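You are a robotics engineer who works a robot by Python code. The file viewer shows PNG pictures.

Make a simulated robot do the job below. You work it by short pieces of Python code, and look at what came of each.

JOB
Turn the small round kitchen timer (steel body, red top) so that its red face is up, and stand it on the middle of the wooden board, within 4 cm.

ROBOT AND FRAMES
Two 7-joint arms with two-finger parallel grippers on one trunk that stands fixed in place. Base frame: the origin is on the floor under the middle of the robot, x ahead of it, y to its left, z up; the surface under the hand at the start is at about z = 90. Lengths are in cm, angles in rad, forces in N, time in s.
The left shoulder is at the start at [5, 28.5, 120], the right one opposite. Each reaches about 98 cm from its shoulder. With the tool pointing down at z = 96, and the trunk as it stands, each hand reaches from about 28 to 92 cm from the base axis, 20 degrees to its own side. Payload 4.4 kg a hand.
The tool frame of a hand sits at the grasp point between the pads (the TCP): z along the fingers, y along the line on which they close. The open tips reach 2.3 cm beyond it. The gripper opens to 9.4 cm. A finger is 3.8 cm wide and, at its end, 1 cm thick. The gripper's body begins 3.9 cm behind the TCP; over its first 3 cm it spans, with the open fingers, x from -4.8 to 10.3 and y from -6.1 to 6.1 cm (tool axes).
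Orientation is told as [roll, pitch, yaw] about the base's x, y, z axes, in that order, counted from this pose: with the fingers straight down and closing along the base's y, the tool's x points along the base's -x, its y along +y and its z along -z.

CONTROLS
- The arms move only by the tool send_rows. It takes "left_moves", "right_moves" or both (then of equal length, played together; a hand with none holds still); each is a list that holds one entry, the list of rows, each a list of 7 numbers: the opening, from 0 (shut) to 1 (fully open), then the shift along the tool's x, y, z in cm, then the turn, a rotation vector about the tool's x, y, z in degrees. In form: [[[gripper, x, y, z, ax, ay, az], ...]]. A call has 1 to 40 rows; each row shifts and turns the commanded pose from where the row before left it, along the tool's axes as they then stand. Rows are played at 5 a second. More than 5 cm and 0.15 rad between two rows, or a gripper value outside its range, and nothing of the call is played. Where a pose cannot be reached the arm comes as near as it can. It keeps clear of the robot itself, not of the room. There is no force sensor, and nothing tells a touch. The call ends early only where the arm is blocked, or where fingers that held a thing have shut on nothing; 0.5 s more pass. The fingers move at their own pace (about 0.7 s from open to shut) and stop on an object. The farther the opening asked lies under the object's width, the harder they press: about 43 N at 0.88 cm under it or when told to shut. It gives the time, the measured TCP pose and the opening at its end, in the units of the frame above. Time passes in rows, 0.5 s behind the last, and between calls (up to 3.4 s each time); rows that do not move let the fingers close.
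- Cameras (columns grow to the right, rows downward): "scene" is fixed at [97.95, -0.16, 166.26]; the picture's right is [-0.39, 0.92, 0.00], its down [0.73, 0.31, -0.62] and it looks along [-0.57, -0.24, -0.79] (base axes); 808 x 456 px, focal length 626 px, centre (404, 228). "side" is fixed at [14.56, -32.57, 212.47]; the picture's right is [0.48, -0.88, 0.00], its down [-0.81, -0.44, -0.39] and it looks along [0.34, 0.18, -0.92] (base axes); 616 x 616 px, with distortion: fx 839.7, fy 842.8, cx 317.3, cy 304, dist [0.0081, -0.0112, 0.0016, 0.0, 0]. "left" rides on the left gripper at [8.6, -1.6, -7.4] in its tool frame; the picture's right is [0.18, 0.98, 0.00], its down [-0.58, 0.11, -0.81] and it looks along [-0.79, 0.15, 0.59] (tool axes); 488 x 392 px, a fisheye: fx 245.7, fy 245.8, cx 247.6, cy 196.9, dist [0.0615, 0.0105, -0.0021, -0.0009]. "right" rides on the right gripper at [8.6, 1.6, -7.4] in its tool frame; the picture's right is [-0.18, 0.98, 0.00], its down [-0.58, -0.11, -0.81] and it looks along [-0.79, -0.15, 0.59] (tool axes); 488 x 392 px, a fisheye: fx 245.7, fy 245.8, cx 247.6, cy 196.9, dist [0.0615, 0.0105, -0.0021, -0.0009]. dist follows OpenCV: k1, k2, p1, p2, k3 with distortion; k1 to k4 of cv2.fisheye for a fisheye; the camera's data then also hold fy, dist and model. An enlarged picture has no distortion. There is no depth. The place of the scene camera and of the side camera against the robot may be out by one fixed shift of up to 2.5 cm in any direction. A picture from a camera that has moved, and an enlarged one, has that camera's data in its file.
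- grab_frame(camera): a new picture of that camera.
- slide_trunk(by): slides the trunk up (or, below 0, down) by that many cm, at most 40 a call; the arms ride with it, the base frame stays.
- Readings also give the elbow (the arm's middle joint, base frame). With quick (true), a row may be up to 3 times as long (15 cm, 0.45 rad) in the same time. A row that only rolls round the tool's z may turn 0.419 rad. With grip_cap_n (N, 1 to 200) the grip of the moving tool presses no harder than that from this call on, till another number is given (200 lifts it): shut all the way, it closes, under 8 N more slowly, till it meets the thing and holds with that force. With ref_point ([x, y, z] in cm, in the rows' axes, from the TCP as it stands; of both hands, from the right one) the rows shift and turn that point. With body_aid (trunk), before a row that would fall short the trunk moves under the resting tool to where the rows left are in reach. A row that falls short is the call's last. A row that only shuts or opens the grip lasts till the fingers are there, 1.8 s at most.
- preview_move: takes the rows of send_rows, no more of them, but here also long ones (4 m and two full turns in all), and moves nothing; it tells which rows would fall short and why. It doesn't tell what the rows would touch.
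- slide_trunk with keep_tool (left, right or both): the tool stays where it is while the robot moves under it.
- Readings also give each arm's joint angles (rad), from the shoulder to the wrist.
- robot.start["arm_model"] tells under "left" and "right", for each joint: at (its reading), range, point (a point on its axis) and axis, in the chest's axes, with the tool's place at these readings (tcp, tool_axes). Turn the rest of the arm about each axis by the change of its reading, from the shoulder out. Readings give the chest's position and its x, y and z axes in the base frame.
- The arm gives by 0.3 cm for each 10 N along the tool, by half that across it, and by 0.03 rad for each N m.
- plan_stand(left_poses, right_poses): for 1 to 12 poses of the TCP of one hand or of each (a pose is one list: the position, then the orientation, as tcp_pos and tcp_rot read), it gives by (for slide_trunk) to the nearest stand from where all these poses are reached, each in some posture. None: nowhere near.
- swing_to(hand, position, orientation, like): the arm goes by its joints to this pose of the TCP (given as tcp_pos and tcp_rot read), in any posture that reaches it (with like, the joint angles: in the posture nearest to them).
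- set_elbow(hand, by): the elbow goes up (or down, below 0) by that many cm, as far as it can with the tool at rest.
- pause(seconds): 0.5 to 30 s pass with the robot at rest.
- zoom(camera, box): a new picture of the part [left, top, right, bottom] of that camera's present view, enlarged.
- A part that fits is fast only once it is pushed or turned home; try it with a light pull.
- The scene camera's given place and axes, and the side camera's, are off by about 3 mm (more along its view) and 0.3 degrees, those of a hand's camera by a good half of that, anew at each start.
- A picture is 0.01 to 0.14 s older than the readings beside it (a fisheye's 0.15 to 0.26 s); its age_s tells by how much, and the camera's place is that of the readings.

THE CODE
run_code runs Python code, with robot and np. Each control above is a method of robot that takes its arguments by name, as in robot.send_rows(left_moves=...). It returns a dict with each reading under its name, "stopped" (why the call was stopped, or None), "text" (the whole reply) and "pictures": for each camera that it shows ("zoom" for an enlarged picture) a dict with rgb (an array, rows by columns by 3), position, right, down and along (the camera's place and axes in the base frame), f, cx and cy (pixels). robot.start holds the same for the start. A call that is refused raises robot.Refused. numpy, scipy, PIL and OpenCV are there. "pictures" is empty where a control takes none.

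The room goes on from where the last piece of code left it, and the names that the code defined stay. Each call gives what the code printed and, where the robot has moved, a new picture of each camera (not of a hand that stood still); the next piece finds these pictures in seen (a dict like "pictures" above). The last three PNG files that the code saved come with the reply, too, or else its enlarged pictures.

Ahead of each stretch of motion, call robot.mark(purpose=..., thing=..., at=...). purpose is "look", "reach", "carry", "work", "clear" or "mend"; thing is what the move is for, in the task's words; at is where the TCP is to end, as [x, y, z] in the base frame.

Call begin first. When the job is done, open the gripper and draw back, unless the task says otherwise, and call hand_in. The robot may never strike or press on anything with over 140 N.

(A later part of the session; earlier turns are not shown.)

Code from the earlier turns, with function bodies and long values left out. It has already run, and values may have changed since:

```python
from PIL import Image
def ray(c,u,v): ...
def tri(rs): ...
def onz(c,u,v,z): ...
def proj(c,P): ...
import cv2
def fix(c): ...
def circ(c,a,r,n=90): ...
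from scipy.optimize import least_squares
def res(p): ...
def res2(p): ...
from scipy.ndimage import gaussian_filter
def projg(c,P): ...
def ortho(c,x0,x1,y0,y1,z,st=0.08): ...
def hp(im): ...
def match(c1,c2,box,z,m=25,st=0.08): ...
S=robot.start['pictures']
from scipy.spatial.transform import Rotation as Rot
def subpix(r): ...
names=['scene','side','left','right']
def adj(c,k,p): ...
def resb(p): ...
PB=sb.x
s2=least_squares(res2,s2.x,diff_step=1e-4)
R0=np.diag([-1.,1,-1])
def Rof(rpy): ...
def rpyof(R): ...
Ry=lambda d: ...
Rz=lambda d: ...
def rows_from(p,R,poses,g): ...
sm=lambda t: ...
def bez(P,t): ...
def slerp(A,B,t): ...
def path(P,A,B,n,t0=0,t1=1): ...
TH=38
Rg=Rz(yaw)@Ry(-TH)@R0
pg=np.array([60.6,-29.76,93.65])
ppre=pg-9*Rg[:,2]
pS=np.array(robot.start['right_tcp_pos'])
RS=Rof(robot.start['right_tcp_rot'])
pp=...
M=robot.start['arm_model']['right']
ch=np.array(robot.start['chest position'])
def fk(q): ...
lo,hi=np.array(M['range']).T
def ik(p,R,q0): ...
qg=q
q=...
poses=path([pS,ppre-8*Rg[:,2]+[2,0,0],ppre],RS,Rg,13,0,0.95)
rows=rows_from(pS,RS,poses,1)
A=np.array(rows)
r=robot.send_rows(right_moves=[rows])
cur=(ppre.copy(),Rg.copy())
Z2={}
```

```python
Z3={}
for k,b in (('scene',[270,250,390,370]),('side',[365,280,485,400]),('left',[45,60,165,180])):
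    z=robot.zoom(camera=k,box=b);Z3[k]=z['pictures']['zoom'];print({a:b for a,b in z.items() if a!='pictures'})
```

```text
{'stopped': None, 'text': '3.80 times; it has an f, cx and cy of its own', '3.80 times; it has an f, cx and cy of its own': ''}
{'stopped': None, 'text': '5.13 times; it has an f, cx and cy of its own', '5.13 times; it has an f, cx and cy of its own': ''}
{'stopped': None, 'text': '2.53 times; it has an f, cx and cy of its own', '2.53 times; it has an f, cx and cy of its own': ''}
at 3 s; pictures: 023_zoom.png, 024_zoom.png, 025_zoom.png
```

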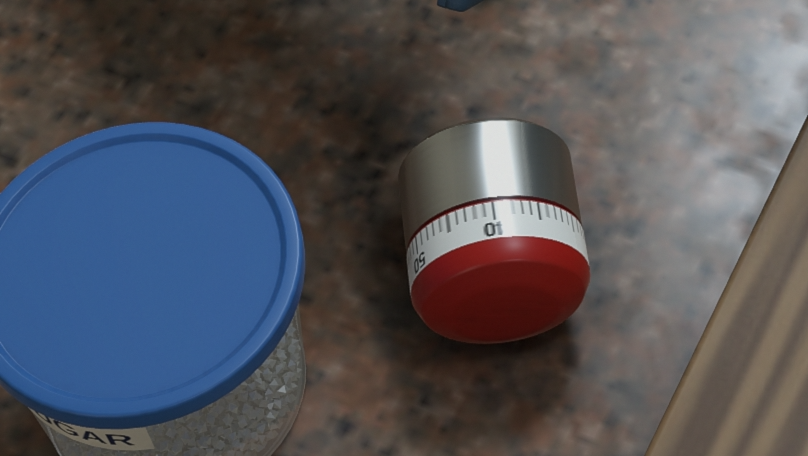

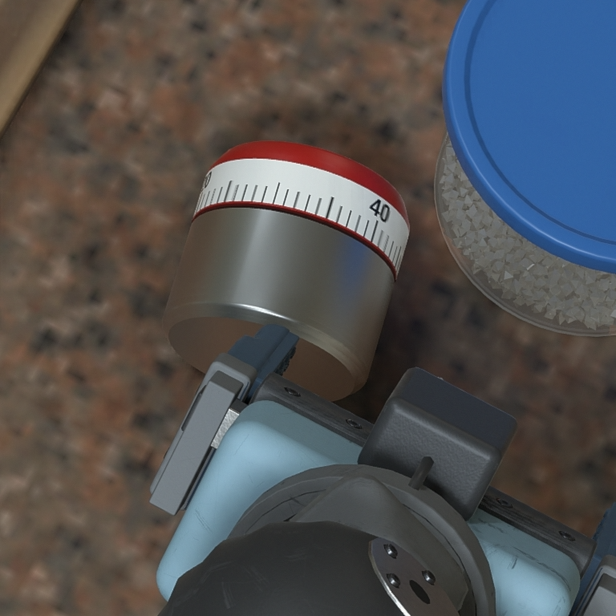

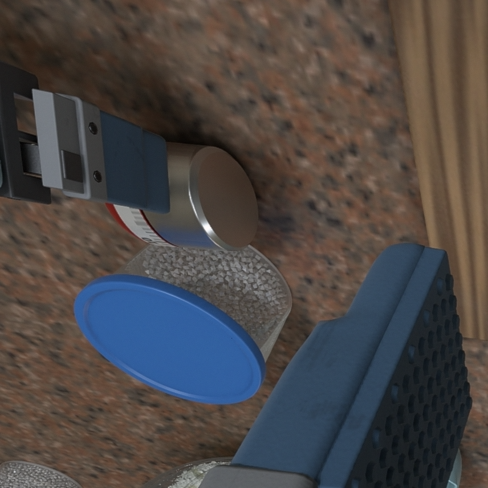

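```python
ZN={k:adj(Z3[k],k,PB) for k in Z3}
def adjhand(c,k='right'):
    # carry the start correction along with the hand
    i=names.index(k);B0=np.array([S[k][a] for a in('right','down','along')]).T;B1=np.array([c[a] for a in('right','down','along')]).T
    T=B1@B0.T;R=Rot.from_rotvec(T@PB[6*i+3:6*i+6]).as_matrix();c=dict(c)
    c['position']=np.array(c['position'])+T@PB[6*i:6*i+3]
    for a in('right','down','along'):c[a]=R@c[a]
    return c
ZN['right']=adjhand(Z2['right'])
ringN=dict(scene=[(407,248),(425,225),(455,208),(495,198),(535,199),(565,209),(580,222)],
 side=[(194,217),(215,206),(250,204),(290,211),(330,224),(365,243),(396,274)],
 right=[(284,265),(292,295),(312,327),(345,350),(385,359),(420,352)])
topN=dict(scene=[(412,283),(430,263),(465,245),(510,237),(550,240),(580,254)],
 side=[(213,170),(240,159),(280,159),(320,169),(360,186),(392,210),(408,232)])
flatN=dict(right=[(319,180),(328,140),(355,104),(400,82),(450,86),(326,235),(355,275),(400,297),(450,301),(480,290)],
 left=[(205,149),(196,175),(201,207),(218,238),(238,249),(254,234),(258,205),(248,175),(228,153)])
def resN(p):
    c=p[:3];a=np.array([np.cos(p[3]),np.sin(p[3]),0]);out=[]
    for D,s_,r_ in ((ringN,0,p[4]),(topN,p[5],p[4]),(flatN,p[6],p[7])):
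        for k,pts in D.items():
            uv=proj(ZN[k],circ(c+a*s_,a,r_,3000))
            for q in pts: out.append(np.min(np.linalg.norm(uv-q,axis=1)))
    return np.array(out)
sN=least_squares(resN,[63,-22,93,0.2,3.1,1.55,-3.4,2.8],diff_step=1e-4,x_scale=[1,1,1,.1,1,1,1,1]);print(sN.x,np.degrees(sN.x[3]),np.abs(sN.fun).mean())
p=sN.x;c=p[:3];a=np.array([np.cos(p[3]),np.sin(p[3]),0])
for k in ('scene','side','right'):
    im=ZN[k]['rgb'].copy()
    for ss,r_ in ((0,p[4]),(p[5],p[4]),(p[6],p[7]),(p[6]+.35,p[4]),(2.6,2.4)):
        cv2.polylines(im,[proj(ZN[k],circ(c+a*ss,a,r_)).astype(np.int32)],False,(0,255,0),1)
    cv2.polylines(im,[proj(ZN[k],circ(s2.x[:3],[0,0,1],s2.x[3])).astype(np.int32)],False,(255,255,0),1)
    cv2.polylines(im,[proj(ZN[k],circ([*s2.x[:2],89.8],[0,0,1],4.6)).astype(np.int32)],False,(255,255,0),1)
    Image.fromarray(im).save(f'ov_{k}.png')
Sd=adj(seen['side'],'side',PB) if 'side' in seen else adj(S['side'],'side',PB)
for n_,uv,z in (('cup rim',(461,181),95),('cup base',(457,198),90),('cup handle',(475,121),95),('flour tub',(303,70),100),('flour tub base',(305,112),90),('bowl',(590,168),98),('bowl edge',(516,160),98)): print(n_,onz(Sd,*uv,z))
```

```text
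[ 62.33 -23.52  92.27   0.2    4.58   1.44  -1.76   3.28] 11.36174362747044 15.355842957225198
cup rim [ 87.94 -17.78  95.  ]
cup base [ 87.78 -18.01  90.  ]
cup handle [ 99.47 -14.94  95.  ]
flour tub [ 91.23  13.14 100.  ]
flour tub base [90.41 12.43 90.  ]
bowl [ 98.09 -34.95  98.  ]
bowl edge [ 93.77 -24.13  98.  ]
at 3 s; pictures: ov_scene.png, ov_side.png, ov_right.png
```

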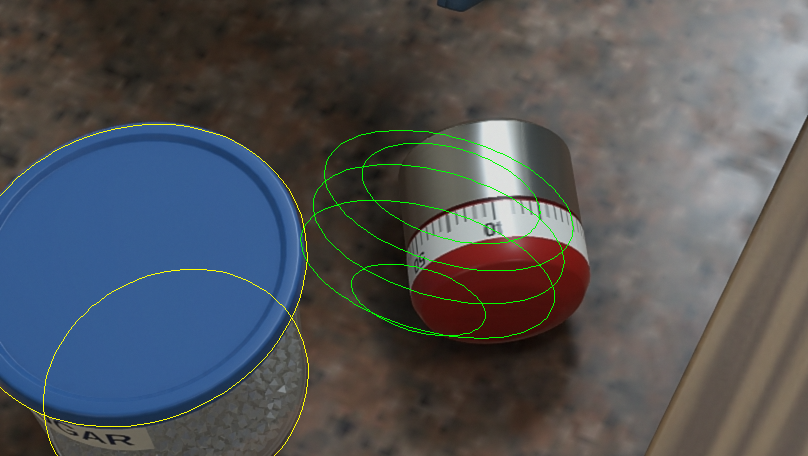

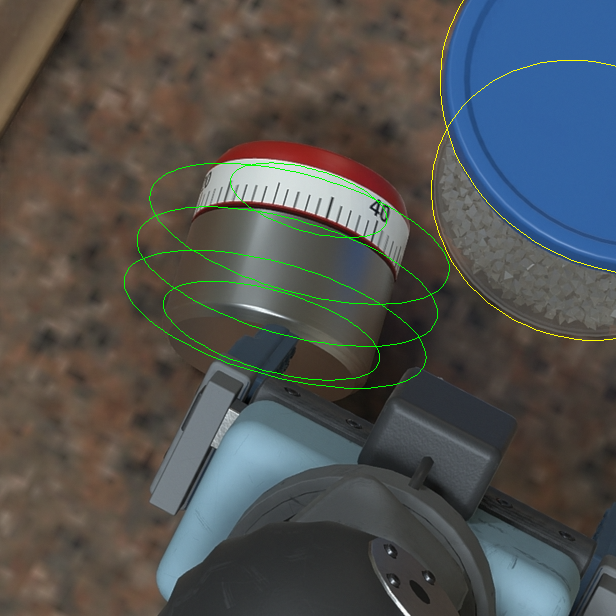

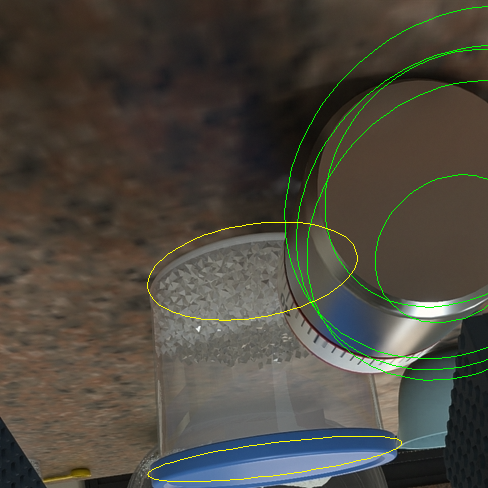

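```python
print({k:Z3[k]['age_s'] for k in Z3})
r=robot.pause(seconds=1.0);print(r['text'])
Z4={}
for k,b in (('scene',[270,250,390,370]),('side',[365,280,485,400]),('left',[45,60,165,180])):
    z=robot.zoom(camera=k,box=b);Z4[k]=z['pictures']['zoom'];print(Z4[k]['age_s'])
```

```text
{'scene': 0.047, 'side': 0.107, 'left': 0.239}
time_s: 4.3
left_tcp_pos: [43.08, 3.01, 125.72]
left_tcp_rot: [0.001, 0.002, -0.001]
left_gripper_width: 9.39
left_joint angles: [1.738, 0.33, -1.187, 1.906, -1.26, 1.923, -1.48]
left_elbow: [44.62, 40.29, 127.65]
right_tcp_pos: [54.95, -29.6, 100.72]
right_tcp_rot: [0.002, -0.66, -0.014]
right_gripper_width: 9.4
right_joint angles: [1.229, 1.077, -1.363, 2.204, -2.363, 1.312, -1.944]
right_elbow: [25.61, -64.58, 113.22]
trunk travel left (down, up): [-27.9, 28.4]
chest position: [-0.03, 0.06, 120.09]
chest axes: [[1.0, 0.0, 0.0], [0.0, 1.0, 0.0], [0.0, 0.0, 1.0]]
0.051
0.045
0.244
at 4 s; pictures: scene, side, 027_zoom.png, 028_zoom.png, 029_zoom.png
```

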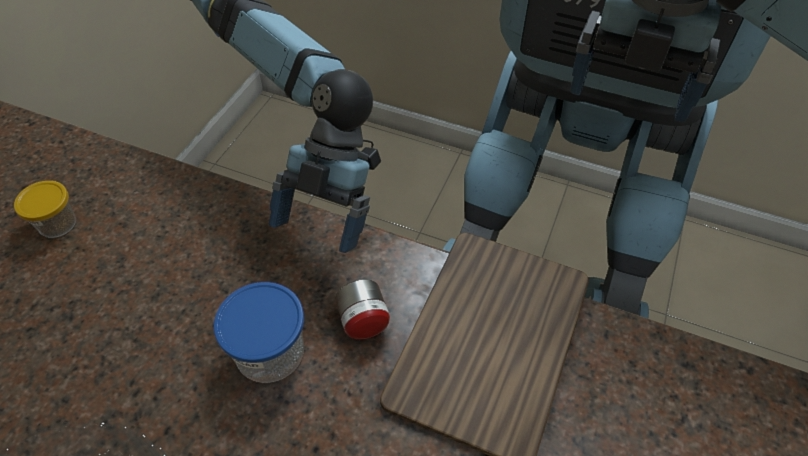

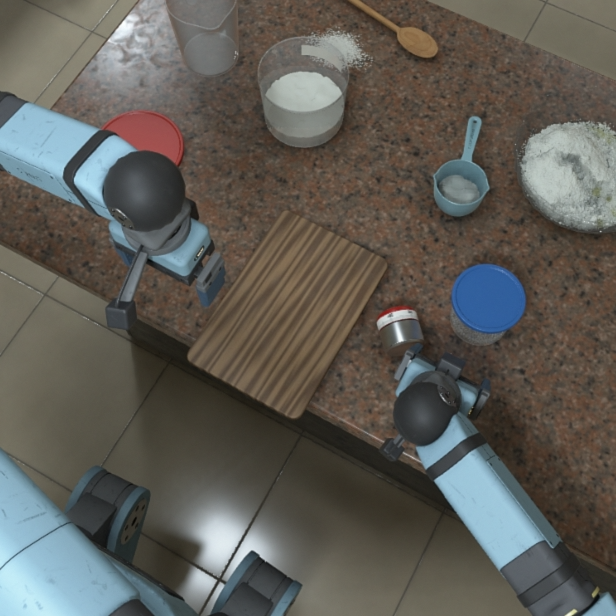

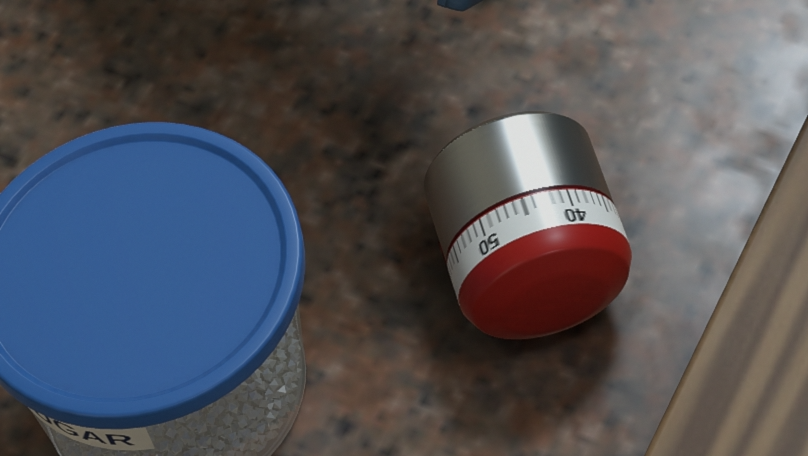

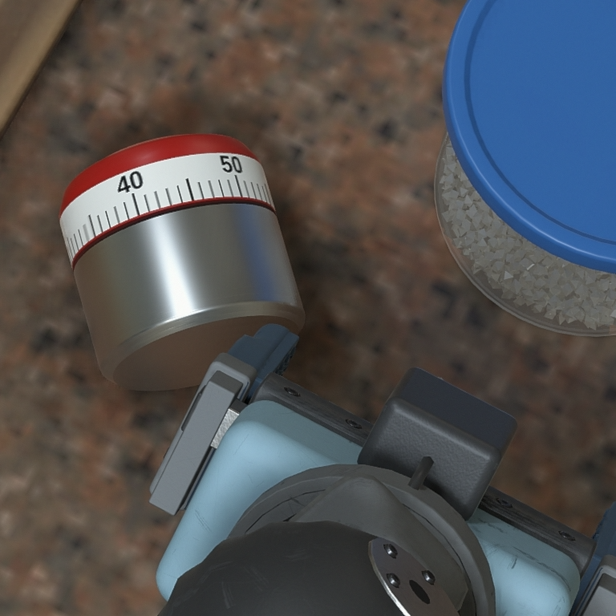

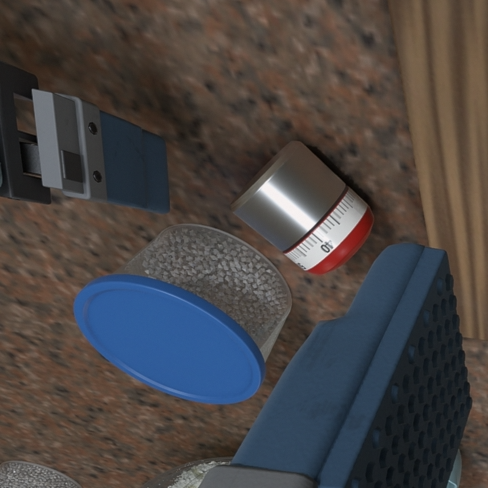

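```python
Z5={}
for k,b in (('scene',[270,250,390,370]),('side',[365,280,485,400]),('left',[45,60,165,180]),('right',[290,20,450,180])):
    z=robot.zoom(camera=k,box=b);Z5[k]=z['pictures']['zoom']
    if k in Z4:
        d=np.abs(gaussian_filter(Z5[k]['rgb'].astype(float).mean(2),1)-gaussian_filter(Z4[k]['rgb'].astype(float).mean(2),1));print(k,Z5[k]['age_s'],d.max(),(d>15).sum())
ZN={k:adj(Z4[k],k,PB) for k in Z4};ZN['right']=adjhand(Z5['right'])
ringN=dict(scene=[(447,255),(460,232),(485,210),(520,193),(560,186),(590,190),(608,198)],
 side=[(75,262),(95,241),(130,221),(170,208),(210,201),(250,202),(273,209)],
 left=[(285,252),(305,238),(328,214),(347,188)])
topN=dict(scene=[(459,290),(475,265),(505,243),(545,227),(585,223),(615,230)],
 side=[(63,211),(85,191),(120,174),(160,160),(205,153),(245,155)],
 left=[(308,270),(328,256),(350,233),(368,207)])
flatN=dict(side=[(111,378),(125,360),(160,339),(200,324),(245,315),(285,318)])
sN=least_squares(resN,[63,-19.5,93,0.75,3.1,1.55,-3.4,2.8],diff_step=1e-4,x_scale=[1,1,1,.1,1,1,1,1]);print(sN.x,np.degrees(sN.x[3]),np.abs(sN.fun).mean())
p=sN.x;c=p[:3];a=np.array([np.cos(p[3]),np.sin(p[3]),0])
ims={}
for k in ('scene','side','right','left'):
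    im=ZN[k]['rgb'].copy()
    for ss,r_ in ((0,p[4]),(p[5],p[4]),(p[6],p[7]),(p[6]+.35,p[4]),(2.6,2.4)):
        cv2.polylines(im,[proj(ZN[k],circ(c+a*ss,a,r_)).astype(np.int32)],False,(0,255,0),1)
    ims[k]=im
Image.fromarray(ims['scene']).save('ov_scene.png');Image.fromarray(ims['side']).save('ov_side.png');Image.fromarray(np.hstack([ims['left'],ims['right']])).save('ov_hands.png')
```

```text
scene 0.051 1.6863604730876602 0
side 0.045 1.6835048290420644 0
left 0.244 13.326620366700098 0
[ 62.3  -19.52  94.42   0.75   3.48   1.59   0.57  16.05] 42.92228897930136 9.925401593880007
at 4 s; pictures: ov_scene.png, ov_side.png, ov_hands.png
```

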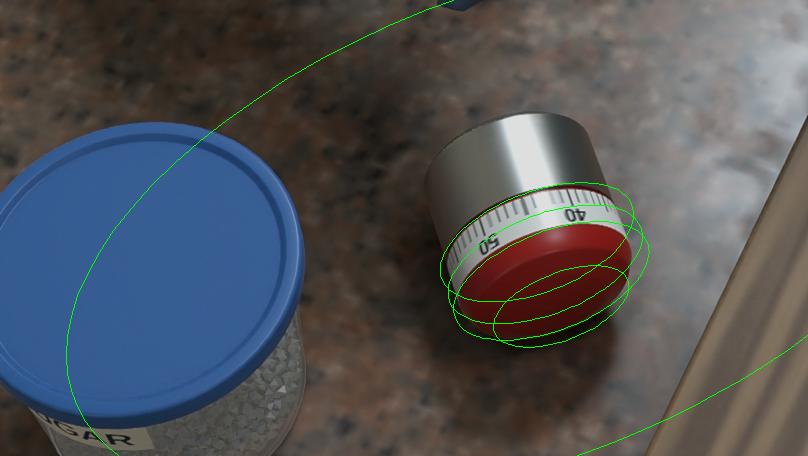

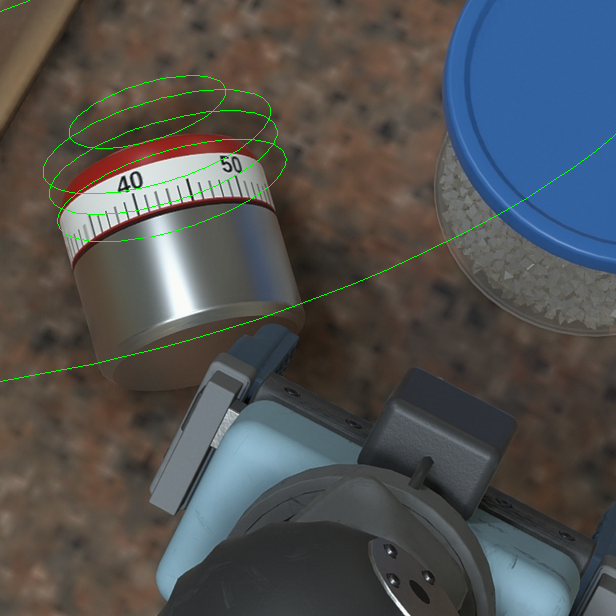

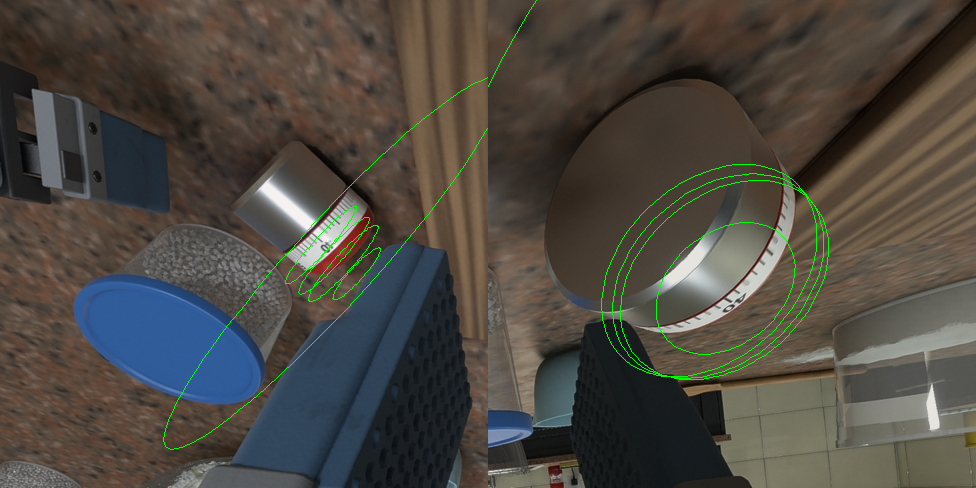

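```python
ringN['right']=[(652-488,327),(690-488,317),(730-488,293),(760-488,260),(780-488,220),(784-488,180)]
flatN['right']=[(556-488,200),(585-488,140),(630-488,98),(680-488,85),(718-488,110),(730-488,160),(716-488,215),(680-488,262),(630-488,292),(580-488,293),(553-488,255)]
best=None
for x0 in (60,61,62):
  for y0 in (-21,-20):
    t=least_squares(resN,[x0,y0,92.95,0.75,3.12,1.55,-3.45,2.8],diff_step=1e-4,x_scale=[1,1,1,.1,1,1,1,1],bounds=([55,-25,92.5,0.3,3.0,1.3,-3.9,2.5],[66,-15,93.4,1.2,3.25,1.8,-3.0,3.1]))
    if best is None or t.cost<best.cost:best=t
sN=best;print(sN.x,np.degrees(sN.x[3]),np.abs(sN.fun).mean());print(sN.fun)
p=sN.x;c=p[:3];a=np.array([np.cos(p[3]),np.sin(p[3]),0])
def overlay(ZN,c,a,p):
    ims={}
    for k in ZN:
        im=ZN[k]['rgb'].copy()
        for ss,r_ in ((0,p[4]),(p[5],p[4]),(p[6],p[7]),(p[6]+.35,p[4]),(2.6,2.4)):
            cv2.polylines(im,[proj(ZN[k],circ(c+a*ss,a,r_)).astype(np.int32)],False,(0,255,0),1)
        ims[k]=im
    return ims
ims=overlay(ZN,c,a,p)
Image.fromarray(ims['scene']).save('ov_scene.png');Image.fromarray(ims['side']).save('ov_side.png');Image.fromarray(np.hstack([ims['left'],ims['right']])).save('ov_hands.png')
print('40:',tri([ray(ZN['scene'],575,215),ray(ZN['side'],130,182),ray(ZN['left'],328,246),ray(ZN['right'],734-488,302)]))
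```

```text
[ 61.48 -20.25  93.02   0.73   3.07   1.53  -3.53   2.71] 41.75252160048184 1.2031986700800352
[0.63 1.06 0.42 1.36 0.49 0.79 0.86 2.39 0.84 1.47 0.65 0.42 2.36 1.25
 0.79 0.56 0.37 1.58 2.28 0.24 0.2  0.64 1.14 2.75 0.34 0.16 0.41 0.93
 0.09 0.31 2.91 1.   0.56 0.09 1.03 1.15 0.46 0.36 0.27 2.11 8.   1.36
 0.48 1.03 1.2  0.52 0.75 1.4  2.76 0.4  6.07 3.82 0.25 0.5  0.24 1.65
 0.46]
40: (array([ 61.47, -18.49,  95.71]), [0.03, 0.05, 0.08, 0.15])
at 4 s; pictures: ov_scene.png, ov_side.png, ov_hands.png
```

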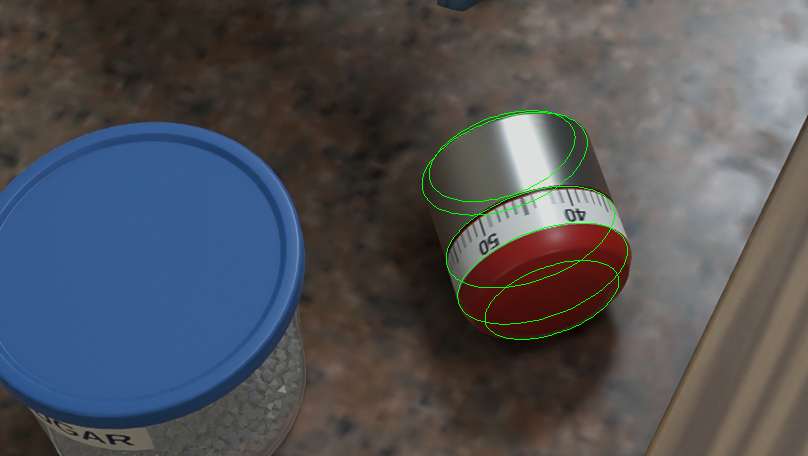

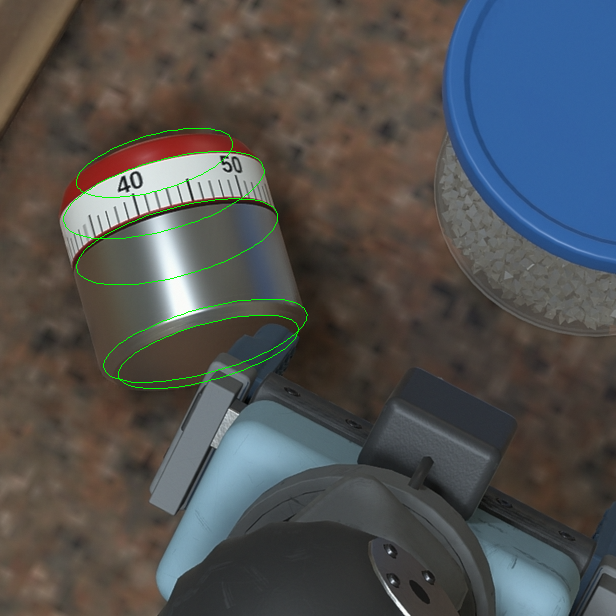

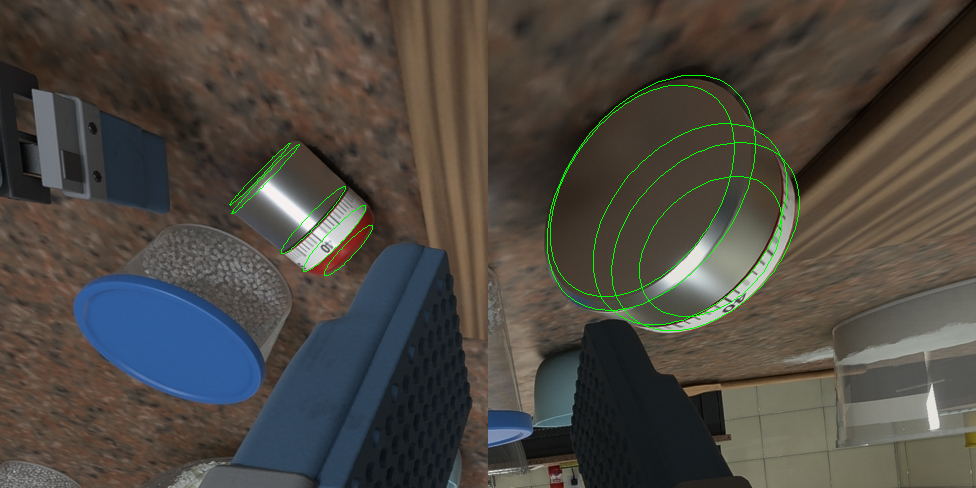

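```python
cT=sN.x[:3].copy();hd=np.degrees(sN.x[3]);u=np.array([np.cos(sN.x[3]),np.sin(sN.x[3]),0])
qnow=np.array(r['right_joint angles'])
for TH in (28,32,36):
    Rg=Rz(hd-180)@Ry(-TH)@R0;pg=cT+[0,0,0.6];ppre=pg-8*Rg[:,2]
    P1=path([cur[0],cur[0]+[0,3,7],ppre-5*Rg[:,2],ppre],cur[1],Rg,20)+[(pg,Rg)]
    q=qnow
    for P_,R_ in P1:q=ik(P_,R_,q)
    qg=q;print('TH',TH,'grasp',q,fk(q)[2][3],fk(q)[2][5],np.linalg.norm(fk(q)[0]-pg))
    for psi in (15,42,70):
        Rp=Rz(psi-180)@Ry(90-TH)@R0;pp=np.array([56.8,-3.6,94.7])
        P2=[(pg+[0,0,7],Rg)]+path([pg+[0,0,7],pp+[0,0,7]],Rg,Rp,14)+[(pp,Rp),(pp-8*Rp[:,2],Rp)]
        q=qg
        for P_,R_ in P2[:-1]:q=ik(P_,R_,q)
        pv=robot.preview_move(right_moves=[rows_from(*cur,P1+P2,1)])
        print('  psi',psi,q,fk(q)[2][3],pv['text'])
    print(robot.plan_stand(right_poses=[[*map(float,ppre),*map(float,rpyof(Rg))],[*map(float,pg),*map(float,rpyof(Rg))],[*map(float,pp),*map(float,rpyof(Rp))]])['text'])
```

```text
TH 28 grasp [ 1.41  0.48 -1.62  1.42 -1.58  1.9   0.23] [ 42.57 -46.23 113.9 ] [ 67.16 -15.18 107.92] 0.0015275848295896125
  psi 15 [ 1.95  0.1  -2.47  2.02 -2.86  1.12  2.41] [ 44.42 -31.38 134.28] right hand would fall short: row 37 (row 37: joint 3, 5 at its end (1 is at the shoulder); short by 0.3 cm and 0.0 rad; another posture of the arm reaches the last pose; with body_aid the robot looks for a place from which the rows are in reach)
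  psi 42 [ 0.95  0.62 -1.33  2.01 -2.81  0.79  0.86] [ 34.04 -51.27  99.99] every row is in reach
  psi 70 [ 0.97  0.66 -1.28  1.89 -1.9   0.54 -0.15] [ 33.69 -52.69 101.2 ] every row is in reach
by: 0.0
TH 32 grasp [ 1.47  0.45 -1.72  1.39 -1.51  1.91  0.22] [ 43.36 -45.06 115.75] [ 67.89 -14.53 107.36] 0.0018331120434278475
  psi 15 [ 1.6   0.41 -2.04  2.02 -2.86  1.2   1.85] [ 44.24 -43.47 120.16] every row is in reach
  psi 42 [ 1.06  0.62 -1.43  2.01 -2.74  0.82  0.9 ] [ 35.92 -51.4  103.21] every row is in reach
  psi 70 [ 1.07  0.66 -1.37  1.89 -1.91  0.56 -0.08] [ 35.19 -52.81 103.89] every row is in reach
by: 0.0
TH 36 grasp [ 1.52  0.42 -1.82  1.35 -1.43  1.91  0.21] [ 44.09 -43.66 117.62] [ 68.59 -13.91 106.73] 0.0021987357285396273
  psi 15 [ 1.33  0.49 -1.73  2.01 -2.84  1.26  1.53] [ 41.79 -46.45 110.67] every row is in reach
  psi 42 [ 1.18  0.62 -1.53  2.   -2.66  0.84  0.95] [ 37.66 -51.23 106.62] every row is in reach
  psi 70 [ 1.17  0.66 -1.47  1.88 -1.91  0.58 -0.01] [ 36.66 -52.69 106.78] every row is in reach
by: 0.0
at 4 s; pictures: scene, side
```

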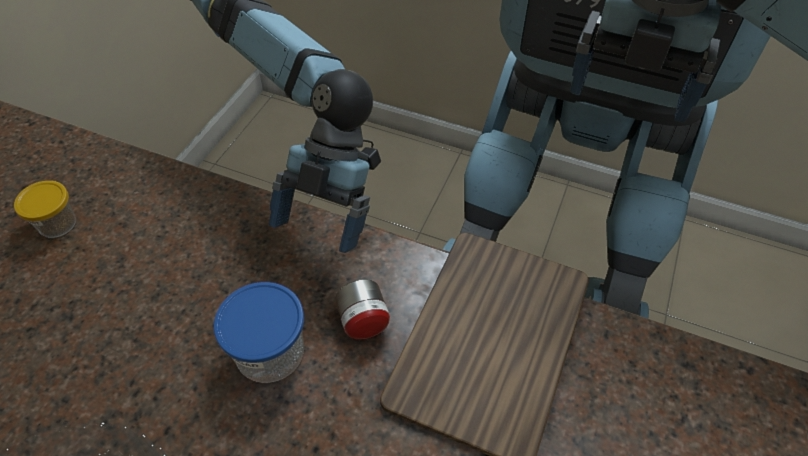

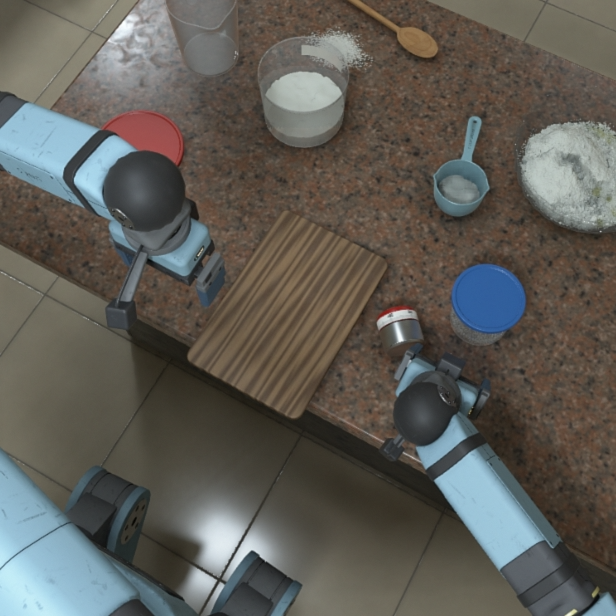

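```python
def trap(t,a=0.18):
    t=float(np.clip(t,0,1));v=1/(1-a)
    return v*t*t/(2*a) if t<a else (1-v*(1-t)**2/(2*a) if t>1-a else v*(t-a/2))
def boxpts(x,y,z,n=5): return np.array(np.meshgrid(np.linspace(*x,n),np.linspace(*y,n),np.linspace(*z,n))).reshape(3,-1).T
def handpts(w):
    return np.vstack([boxpts((-1.9,1.9),(w/2,w/2+1.4),(-3.9,2.3)),boxpts((-1.9,1.9),(-w/2-1.4,-w/2),(-3.9,2.3)),boxpts((-3,3),(-6.1,6.1),(-10,-3.9)),boxpts((-4.8,-3),(-2,2),(-9,-3.9)),boxpts((8,12),(-.5,3.7),(-10.5,-6.3))])
def cyl_d(P,c,a,r,s0,s1):
    s_=(P-c)@a;rr=np.linalg.norm(P-c-np.outer(s_,a),axis=1)
    return np.hypot(np.maximum(rr-r,0),np.maximum(np.maximum(s0-s_,s_-s1),0)).min()
def clear(poses,ws):
    for (P_,R_),w in zip(poses,ws):
        H=P_+handpts(w)@R_.T
        print(P_,'tub %.1f timer %.1f low %.1f'%(cyl_d(H,np.array([70.03,-30.12,90]),np.array([0,0,1.]),5.6,0,8.3),cyl_d(H,cT,u,3.1,-3.5,2.2),H[:,2].min()))
TH=32
Rg=Rz(hd-180)@Ry(-TH)@R0;pg=cT+[0,0,0.6];ppre=pg-8*Rg[:,2]
n=22
def Rmid(t): return Rz(-0.9+t*(hd-180+0.9))@Ry(-(38+t*(TH-38))+14*np.sin(np.pi*t))@R0
P1=[(bez([cur[0],cur[0]+[0,3,5],ppre+[-1,0,4],ppre],trap(i/n)),slerp(cur[1],Rg,trap(i/n))) for i in range(1,n+1)]
g=np.linspace(1,0.9,n)
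rows=rows_from(*cur,P1,[1.0]*10+[0.9]*12);A=np.array(rows);print(np.linalg.norm(A[:,1:4],axis=1).max(),np.linalg.norm(A[:,4:],axis=1).max())
clear(P1+[(pg-4*Rg[:,2],Rg),(pg,Rg)],[9.4]*n+[8.46]*2)
print(robot.preview_move(right_moves=[rows])['text'])
```

```text
1.1742816237238922 7.616894885513432
[ 55.06 -29.61 100.85] tub 7.6 timer 3.7 low 97.9
[ 55.08 -29.41 101.15] tub 7.5 timer 3.7 low 98.1
[ 55.16 -29.04 101.61] tub 7.3 timer 3.6 low 98.6
[ 55.36 -28.45 102.19] tub 7.1 timer 3.6 low 99.1
[ 55.71 -27.71 102.74] tub 6.8 timer 3.8 low 99.6
[ 56.16 -26.91 103.18] tub 6.6 timer 4.2 low 100.1
[ 56.71 -26.05 103.52] tub 6.4 timer 4.6 low 100.4
[ 57.33 -25.16 103.77] tub 6.2 timer 4.8 low 100.6
[ 58.01 -24.25 103.92] tub 6.0 timer 5.0 low 100.7
[ 58.73 -23.33 103.98] tub 5.8 timer 5.2 low 100.8
[ 59.48 -22.42 103.95] tub 5.6 timer 5.2 low 100.8
[ 60.23 -21.55 103.84] tub 5.3 timer 5.2 low 100.7
[ 60.98 -20.71 103.65] tub 5.0 timer 5.0 low 100.5
[ 61.71 -19.94 103.38] tub 4.7 timer 5.0 low 100.2
[ 62.4  -19.24 103.05] tub 4.3 timer 4.9 low 99.9
[ 63.03 -18.63 102.64] tub 3.8 timer 4.8 low 99.5
[ 63.58 -18.13 102.17] tub 3.3 timer 4.5 low 99.1
[ 64.05 -17.75 101.64] tub 2.8 timer 4.3 low 98.6
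[ 64.37 -17.53 101.13] tub 2.4 timer 4.2 low 98.1
[ 64.54 -17.45 100.73] tub 2.1 timer 4.1 low 97.8
[ 64.62 -17.43 100.49] tub 1.9 timer 4.1 low 97.5
[ 64.65 -17.43 100.41] tub 1.9 timer 4.1 low 97.4
[ 63.06 -18.84  97.01] tub 1.8 timer 1.3 low 94.1
[ 61.48 -20.25  93.62] tub 1.4 timer 0.8 low 90.7
every row is in reach
at 4 s; pictures: scene, side
```

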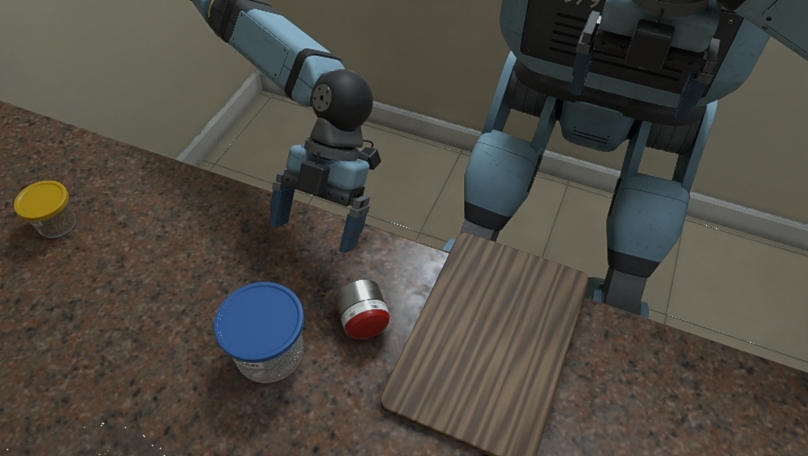

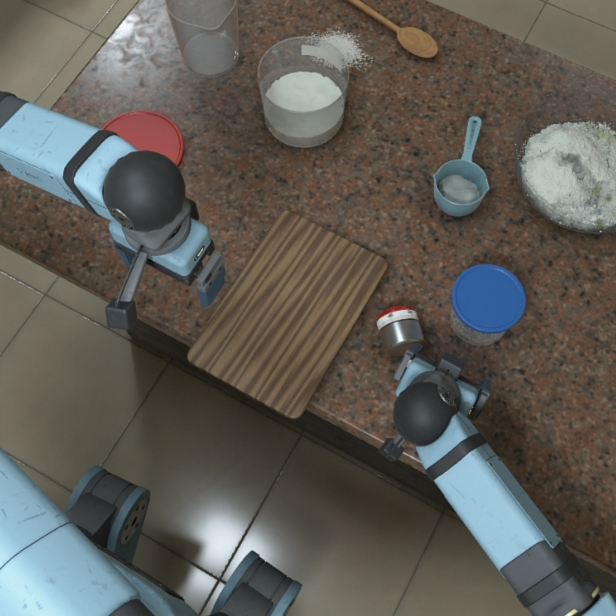

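```python
robot.mark(purpose='reach',thing='kitchen timer',at=[float(v) for v in pg])
r=robot.send_rows(right_moves=[rows]);print(r['text'],rpyof(Rg),ppre)
cur=(ppre.copy(),Rg.copy())
```

```text
time_s: 9.1
left_tcp_pos: [43.09, 3.03, 125.72]
left_tcp_rot: [0.001, 0.002, -0.001]
left_gripper_width: 9.39
left_joint angles: [1.74, 0.33, -1.185, 1.904, -1.258, 1.925, -1.48]
left_elbow: [44.91, 40.44, 127.48]
right_tcp_pos: [64.62, -17.52, 100.41]
right_tcp_rot: [0.001, -0.562, -2.413]
right_gripper_width: 8.5
right_joint angles: [1.74, 0.316, -2.011, 1.271, -1.211, 1.813, 0.141]
right_elbow: [44.99, -39.98, 125.81]
right joints allow a turn about the tool's z of: [2.967, -3.142]
trunk travel left (down, up): [-27.9, 28.4]
chest position: [-0.02, -0.09, 119.88]
chest axes: [[1.0, 0.0, -0.0001], [0.0, 1.0, -0.0002], [0.0001, 0.0002, 1.0]] [ 0.   -0.56 -2.41] [ 64.65 -17.43 100.41]
at 9 s; pictures: scene, right, side
```

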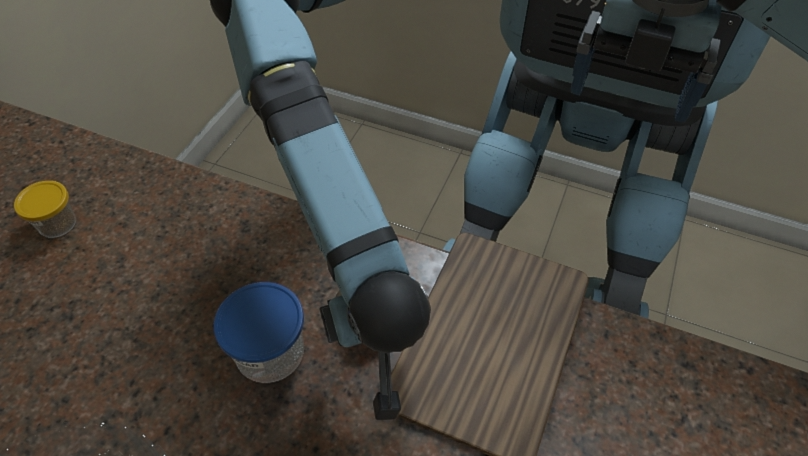

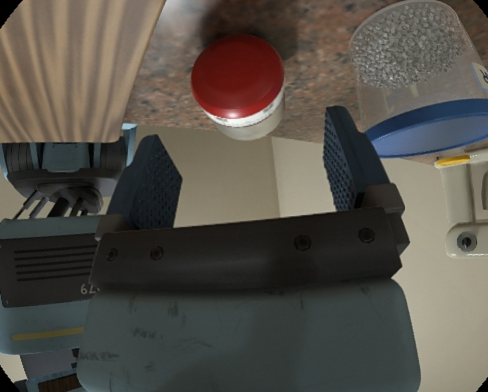

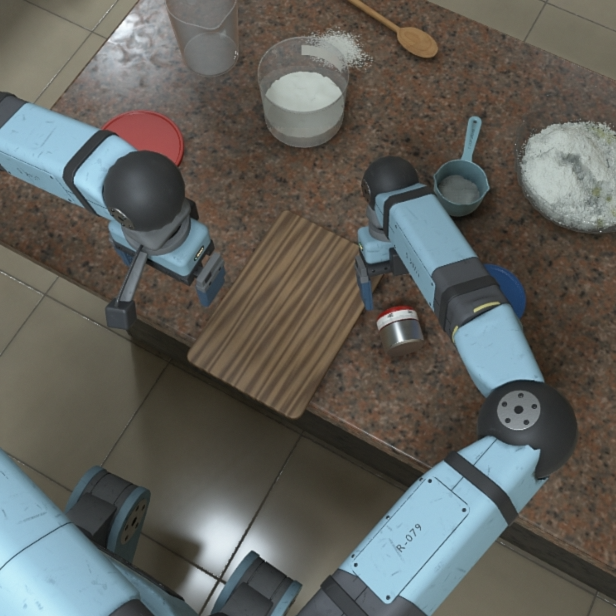

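```python
Z6={}
for k,b in (('side',[365,280,485,400]),('right',[160,10,320,170]),('left',[45,60,165,180])):
    zz=robot.zoom(camera=k,box=b)['pictures']['zoom'];Z6[k]=adjhand(zz) if k=='right' else adj(zz,k,PB)
ims=overlay(Z6,cT,u,sN.x)
for k in ims: Image.fromarray(ims[k]).save(f'ov_{k}.png')
```

```text
at 9 s; pictures: ov_side.png, ov_right.png, ov_left.png
```

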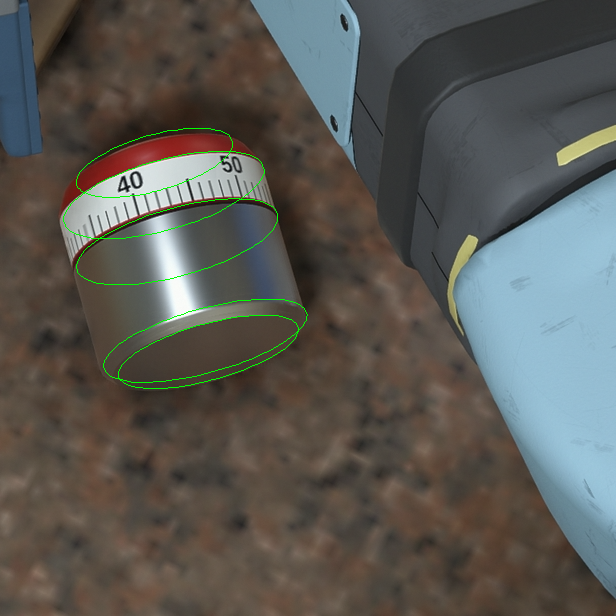

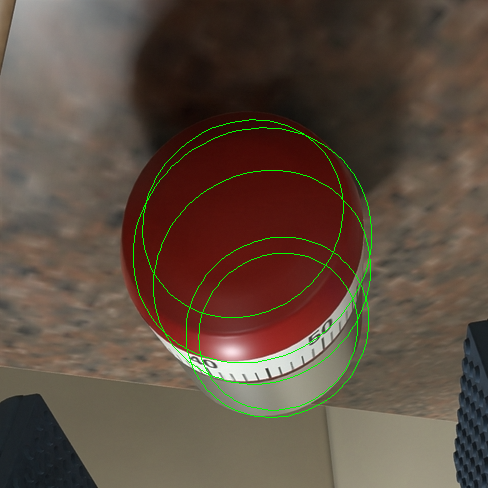

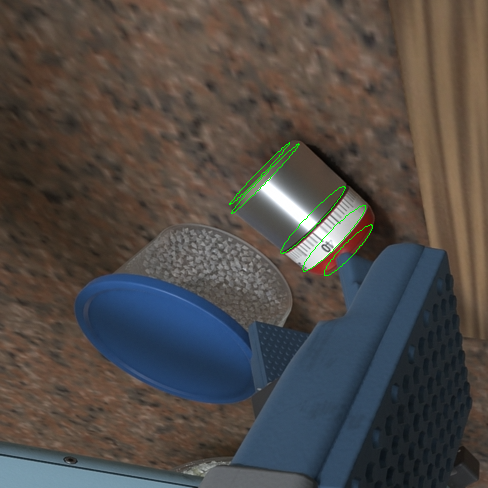

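```python
pg=pg-0.2*Rg[:,1]
poses=path([cur[0],pg],Rg,Rg,7)
rows=rows_from(*cur,poses,0.9)+[[0.9,0,0,0,0,0,0],[0,0,0,0,0,0,0]]
robot.mark(purpose='reach',thing='kitchen timer',at=[float(v) for v in pg])
r=robot.send_rows(right_moves=[rows],grip_cap_n=25);print(r['text'],pg)
cur=(pg.copy(),Rg.copy());rG=r
```

```text
time_s: 12.3
left_tcp_pos: [43.09, 3.01, 125.72]
left_tcp_rot: [0.001, 0.002, -0.001]
left_gripper_width: 9.39
left_joint angles: [1.74, 0.33, -1.185, 1.904, -1.258, 1.925, -1.48]
left_elbow: [44.91, 40.44, 127.48]
right_tcp_pos: [61.34, -20.13, 93.56]
right_tcp_rot: [0.002, -0.561, -2.412]
right_gripper_width: 6.13
right_joint angles: [1.67, 0.391, -2.047, 1.389, -1.279, 1.71, 0.192]
right_elbow: [44.54, -43.07, 122.84]
right joints allow a turn about the tool's z of: [2.967, -3.142]
trunk travel left (down, up): [-27.9, 28.4]
chest position: [-0.03, -0.11, 119.88]
chest axes: [[1.0, 0.0, -0.0001], [0.0, 1.0, 0.0], [0.0001, 0.0, 1.0]] [ 61.35 -20.1   93.62]
at 12 s; pictures: scene, right, side
```

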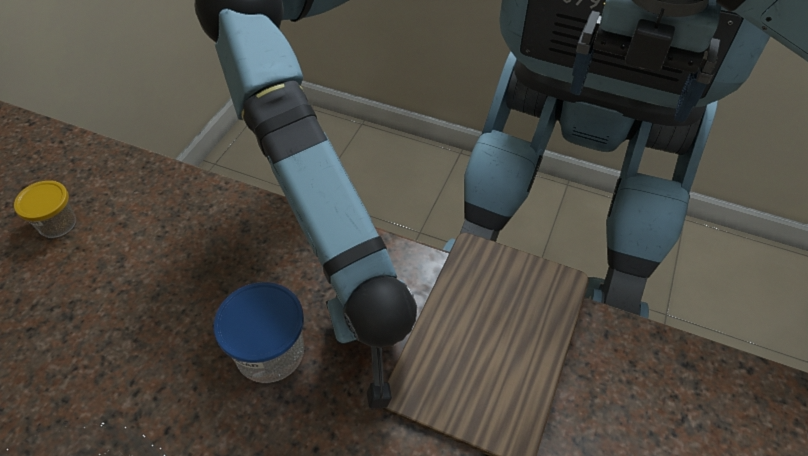

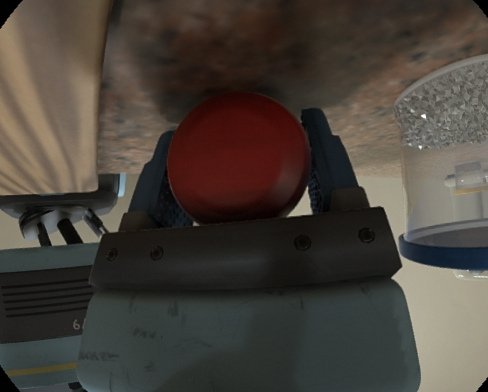

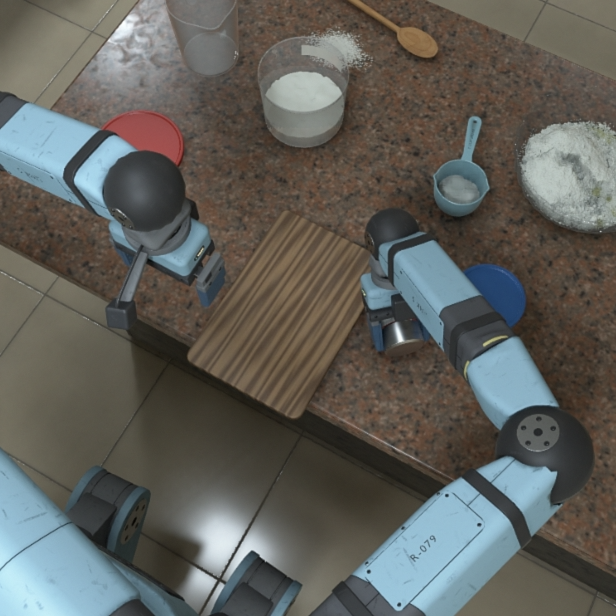

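```python
psi=55
Rp=Rz(psi-180)@Ry(90-TH)@R0
inhand=Rg.T@np.array([0,0,-0.55]);uh=Rg.T@u
print(Rp@uh)
mid=np.array([56.8,-3.6,91.1])
pp=mid+[0,0,3.53]-Rp@inhand;ph=pp+[0,0,2.0]
n=18
P2=[(bez([pg,pg+[0,0,11],ph+[0,-2,9],ph],trap(i/n,0.22)),slerp(Rg,Rp,trap((i/n-0.1)/0.85))) for i in range(1,n+1)]
rows=rows_from(*cur,P2,0);A=np.array(rows);print(np.linalg.norm(A[:,1:4],axis=1).max(),np.linalg.norm(A[:,4:],axis=1).max())
clear(P2+[(pp,Rp)],[6.2]*(n+1))
print(robot.preview_move(right_moves=[rows_from(*cur,P2+[(pp,Rp),(pp-9*Rp[:,2]+[0,0,4],Rp)],0)])['text'])
q=np.array(r['right_joint angles'])
for P_,R_ in P2:q=ik(P_,R_,q)
print(q,fk(q)[2][3])
```

```text
[-0.  0.  1.]
1.8450997892486978 7.234366460608124
[ 61.35 -20.1   93.92] tub 1.6 timer 0.0 low 91.0
[ 61.33 -20.05  94.77] tub 1.8 timer 0.0 low 91.8
[ 61.26 -19.84  96.1 ] tub 2.4 timer 0.0 low 93.1
[ 61.08 -19.31  97.75] tub 3.9 timer 0.0 low 94.8
[ 60.77 -18.41  99.33] tub 4.8 timer 0.5 low 96.4
[ 60.38 -17.26 100.61] tub 5.9 timer 1.8 low 97.8
[ 59.93 -15.91 101.59] tub 7.3 timer 3.0 low 99.0
[ 59.43 -14.41 102.26] tub 8.8 timer 3.7 low 99.7
[ 58.92 -12.83 102.63] tub 10.5 timer 4.2 low 99.8
[ 58.4  -11.21 102.69] tub 11.8 timer 5.0 low 99.7
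[ 57.91  -9.62 102.45] tub 12.7 timer 5.9 low 99.4
[ 57.45  -8.12 101.9 ] tub 13.4 timer 7.0 low 98.8
[ 57.06  -6.75 101.05] tub 14.2 timer 7.8 low 97.9
[56.76 -5.58 99.89] tub 14.7 timer 7.1 low 96.8
[56.57 -4.76 98.62] tub 14.8 timer 6.5 low 95.7
[56.5  -4.31 97.56] tub 14.7 timer 6.2 low 94.7
[56.49 -4.11 96.87] tub 14.7 timer 5.9 low 94.0
[56.48 -4.05 96.63] tub 14.7 timer 5.9 low 93.8
[56.48 -4.05 94.63] tub 14.7 timer 5.1 low 91.8
every row is in reach
[ 1.3   0.68 -1.64  1.99 -2.5   0.55  0.77] [ 37.59 -53.38 110.97]
at 12 s; pictures: scene, side
```

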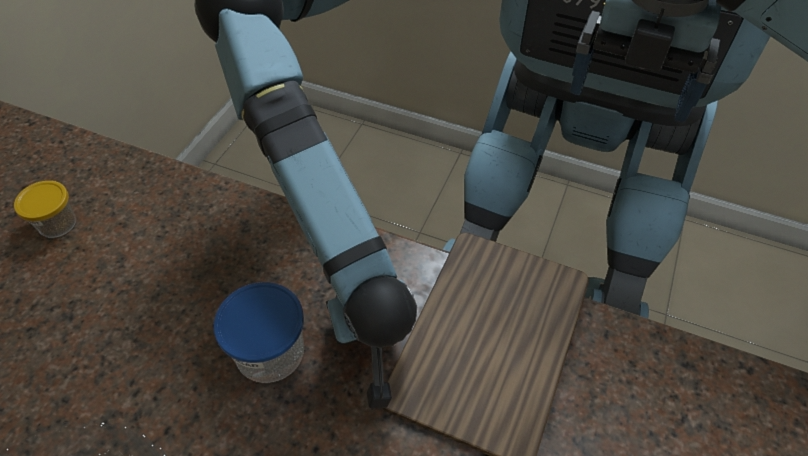

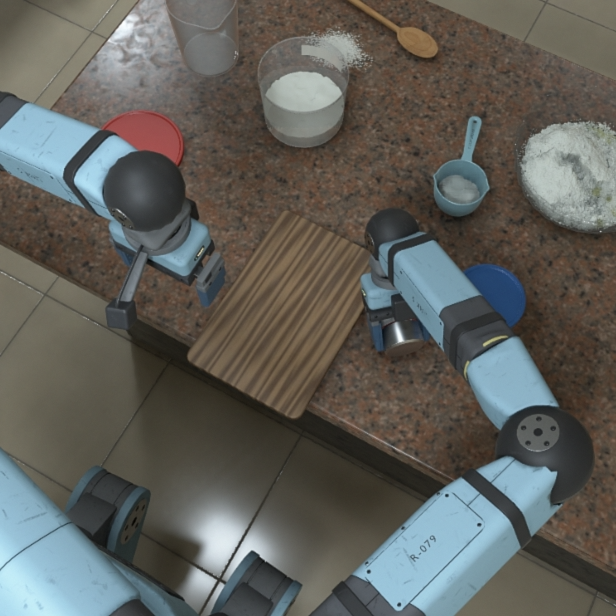

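```python
robot.mark(purpose='carry',thing='kitchen timer',at=[float(v) for v in pp])
r=robot.send_rows(right_moves=[rows]);print(r['text'],ph,rpyof(Rp))
cur=(ph.copy(),Rp.copy())
pm=np.array(r['right_tcp_pos']);Rm=Rof(r['right_tcp_rot'])
cH=pm+Rm@inhand;aH=Rm@uh;print(cH,aH)
Z7={}
for k in ('scene','side','left'):
    uv=projg(adj(S[k],k,PB),cH)[0];h=55
    zz=robot.zoom(camera=k,box=[int(uv[0]-h),max(0,int(uv[1]-h)),int(uv[0]+h),int(uv[1]+h)])['pictures']['zoom'];Z7[k]=adj(zz,k,PB)
ims=overlay(Z7,cH,aH,sN.x)
for k in ims: Image.fromarray(ims[k]).save(f'ov_{k}.png')
```

```text
time_s: 16.2
left_tcp_pos: [43.11, 3.01, 125.71]
left_tcp_rot: [0.001, 0.002, -0.001]
left_gripper_width: 9.39
left_joint angles: [1.742, 0.328, -1.183, 1.901, -1.257, 1.927, -1.48]
left_elbow: [44.91, 40.44, 127.48]
right_tcp_pos: [56.6, -4.07, 96.5]
right_tcp_rot: [-0.004, 1.012, -2.193]
right_gripper_width: 6.09
right_joint angles: [1.349, 0.681, -1.691, 1.997, -2.524, 0.539, 0.833]
right_elbow: [38.0, -53.51, 112.05]
right joints allow a turn about the tool's z of: [3.316, -4.363]
trunk travel left (down, up): [-27.9, 28.4]
chest position: [0.08, 0.01, 119.68]
chest axes: [[1.0, 0.0, -0.0003], [0.0, 1.0, 0.0], [0.0003, 0.0, 1.0]] [56.48 -4.05 96.63] [ 0.    1.01 -2.18]
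[56.92 -3.62 96.5 ] [ 0. -0.  1.]
at 16 s; pictures: scene, right, side, ov_scene.png, ov_side.png, ov_left.png
```

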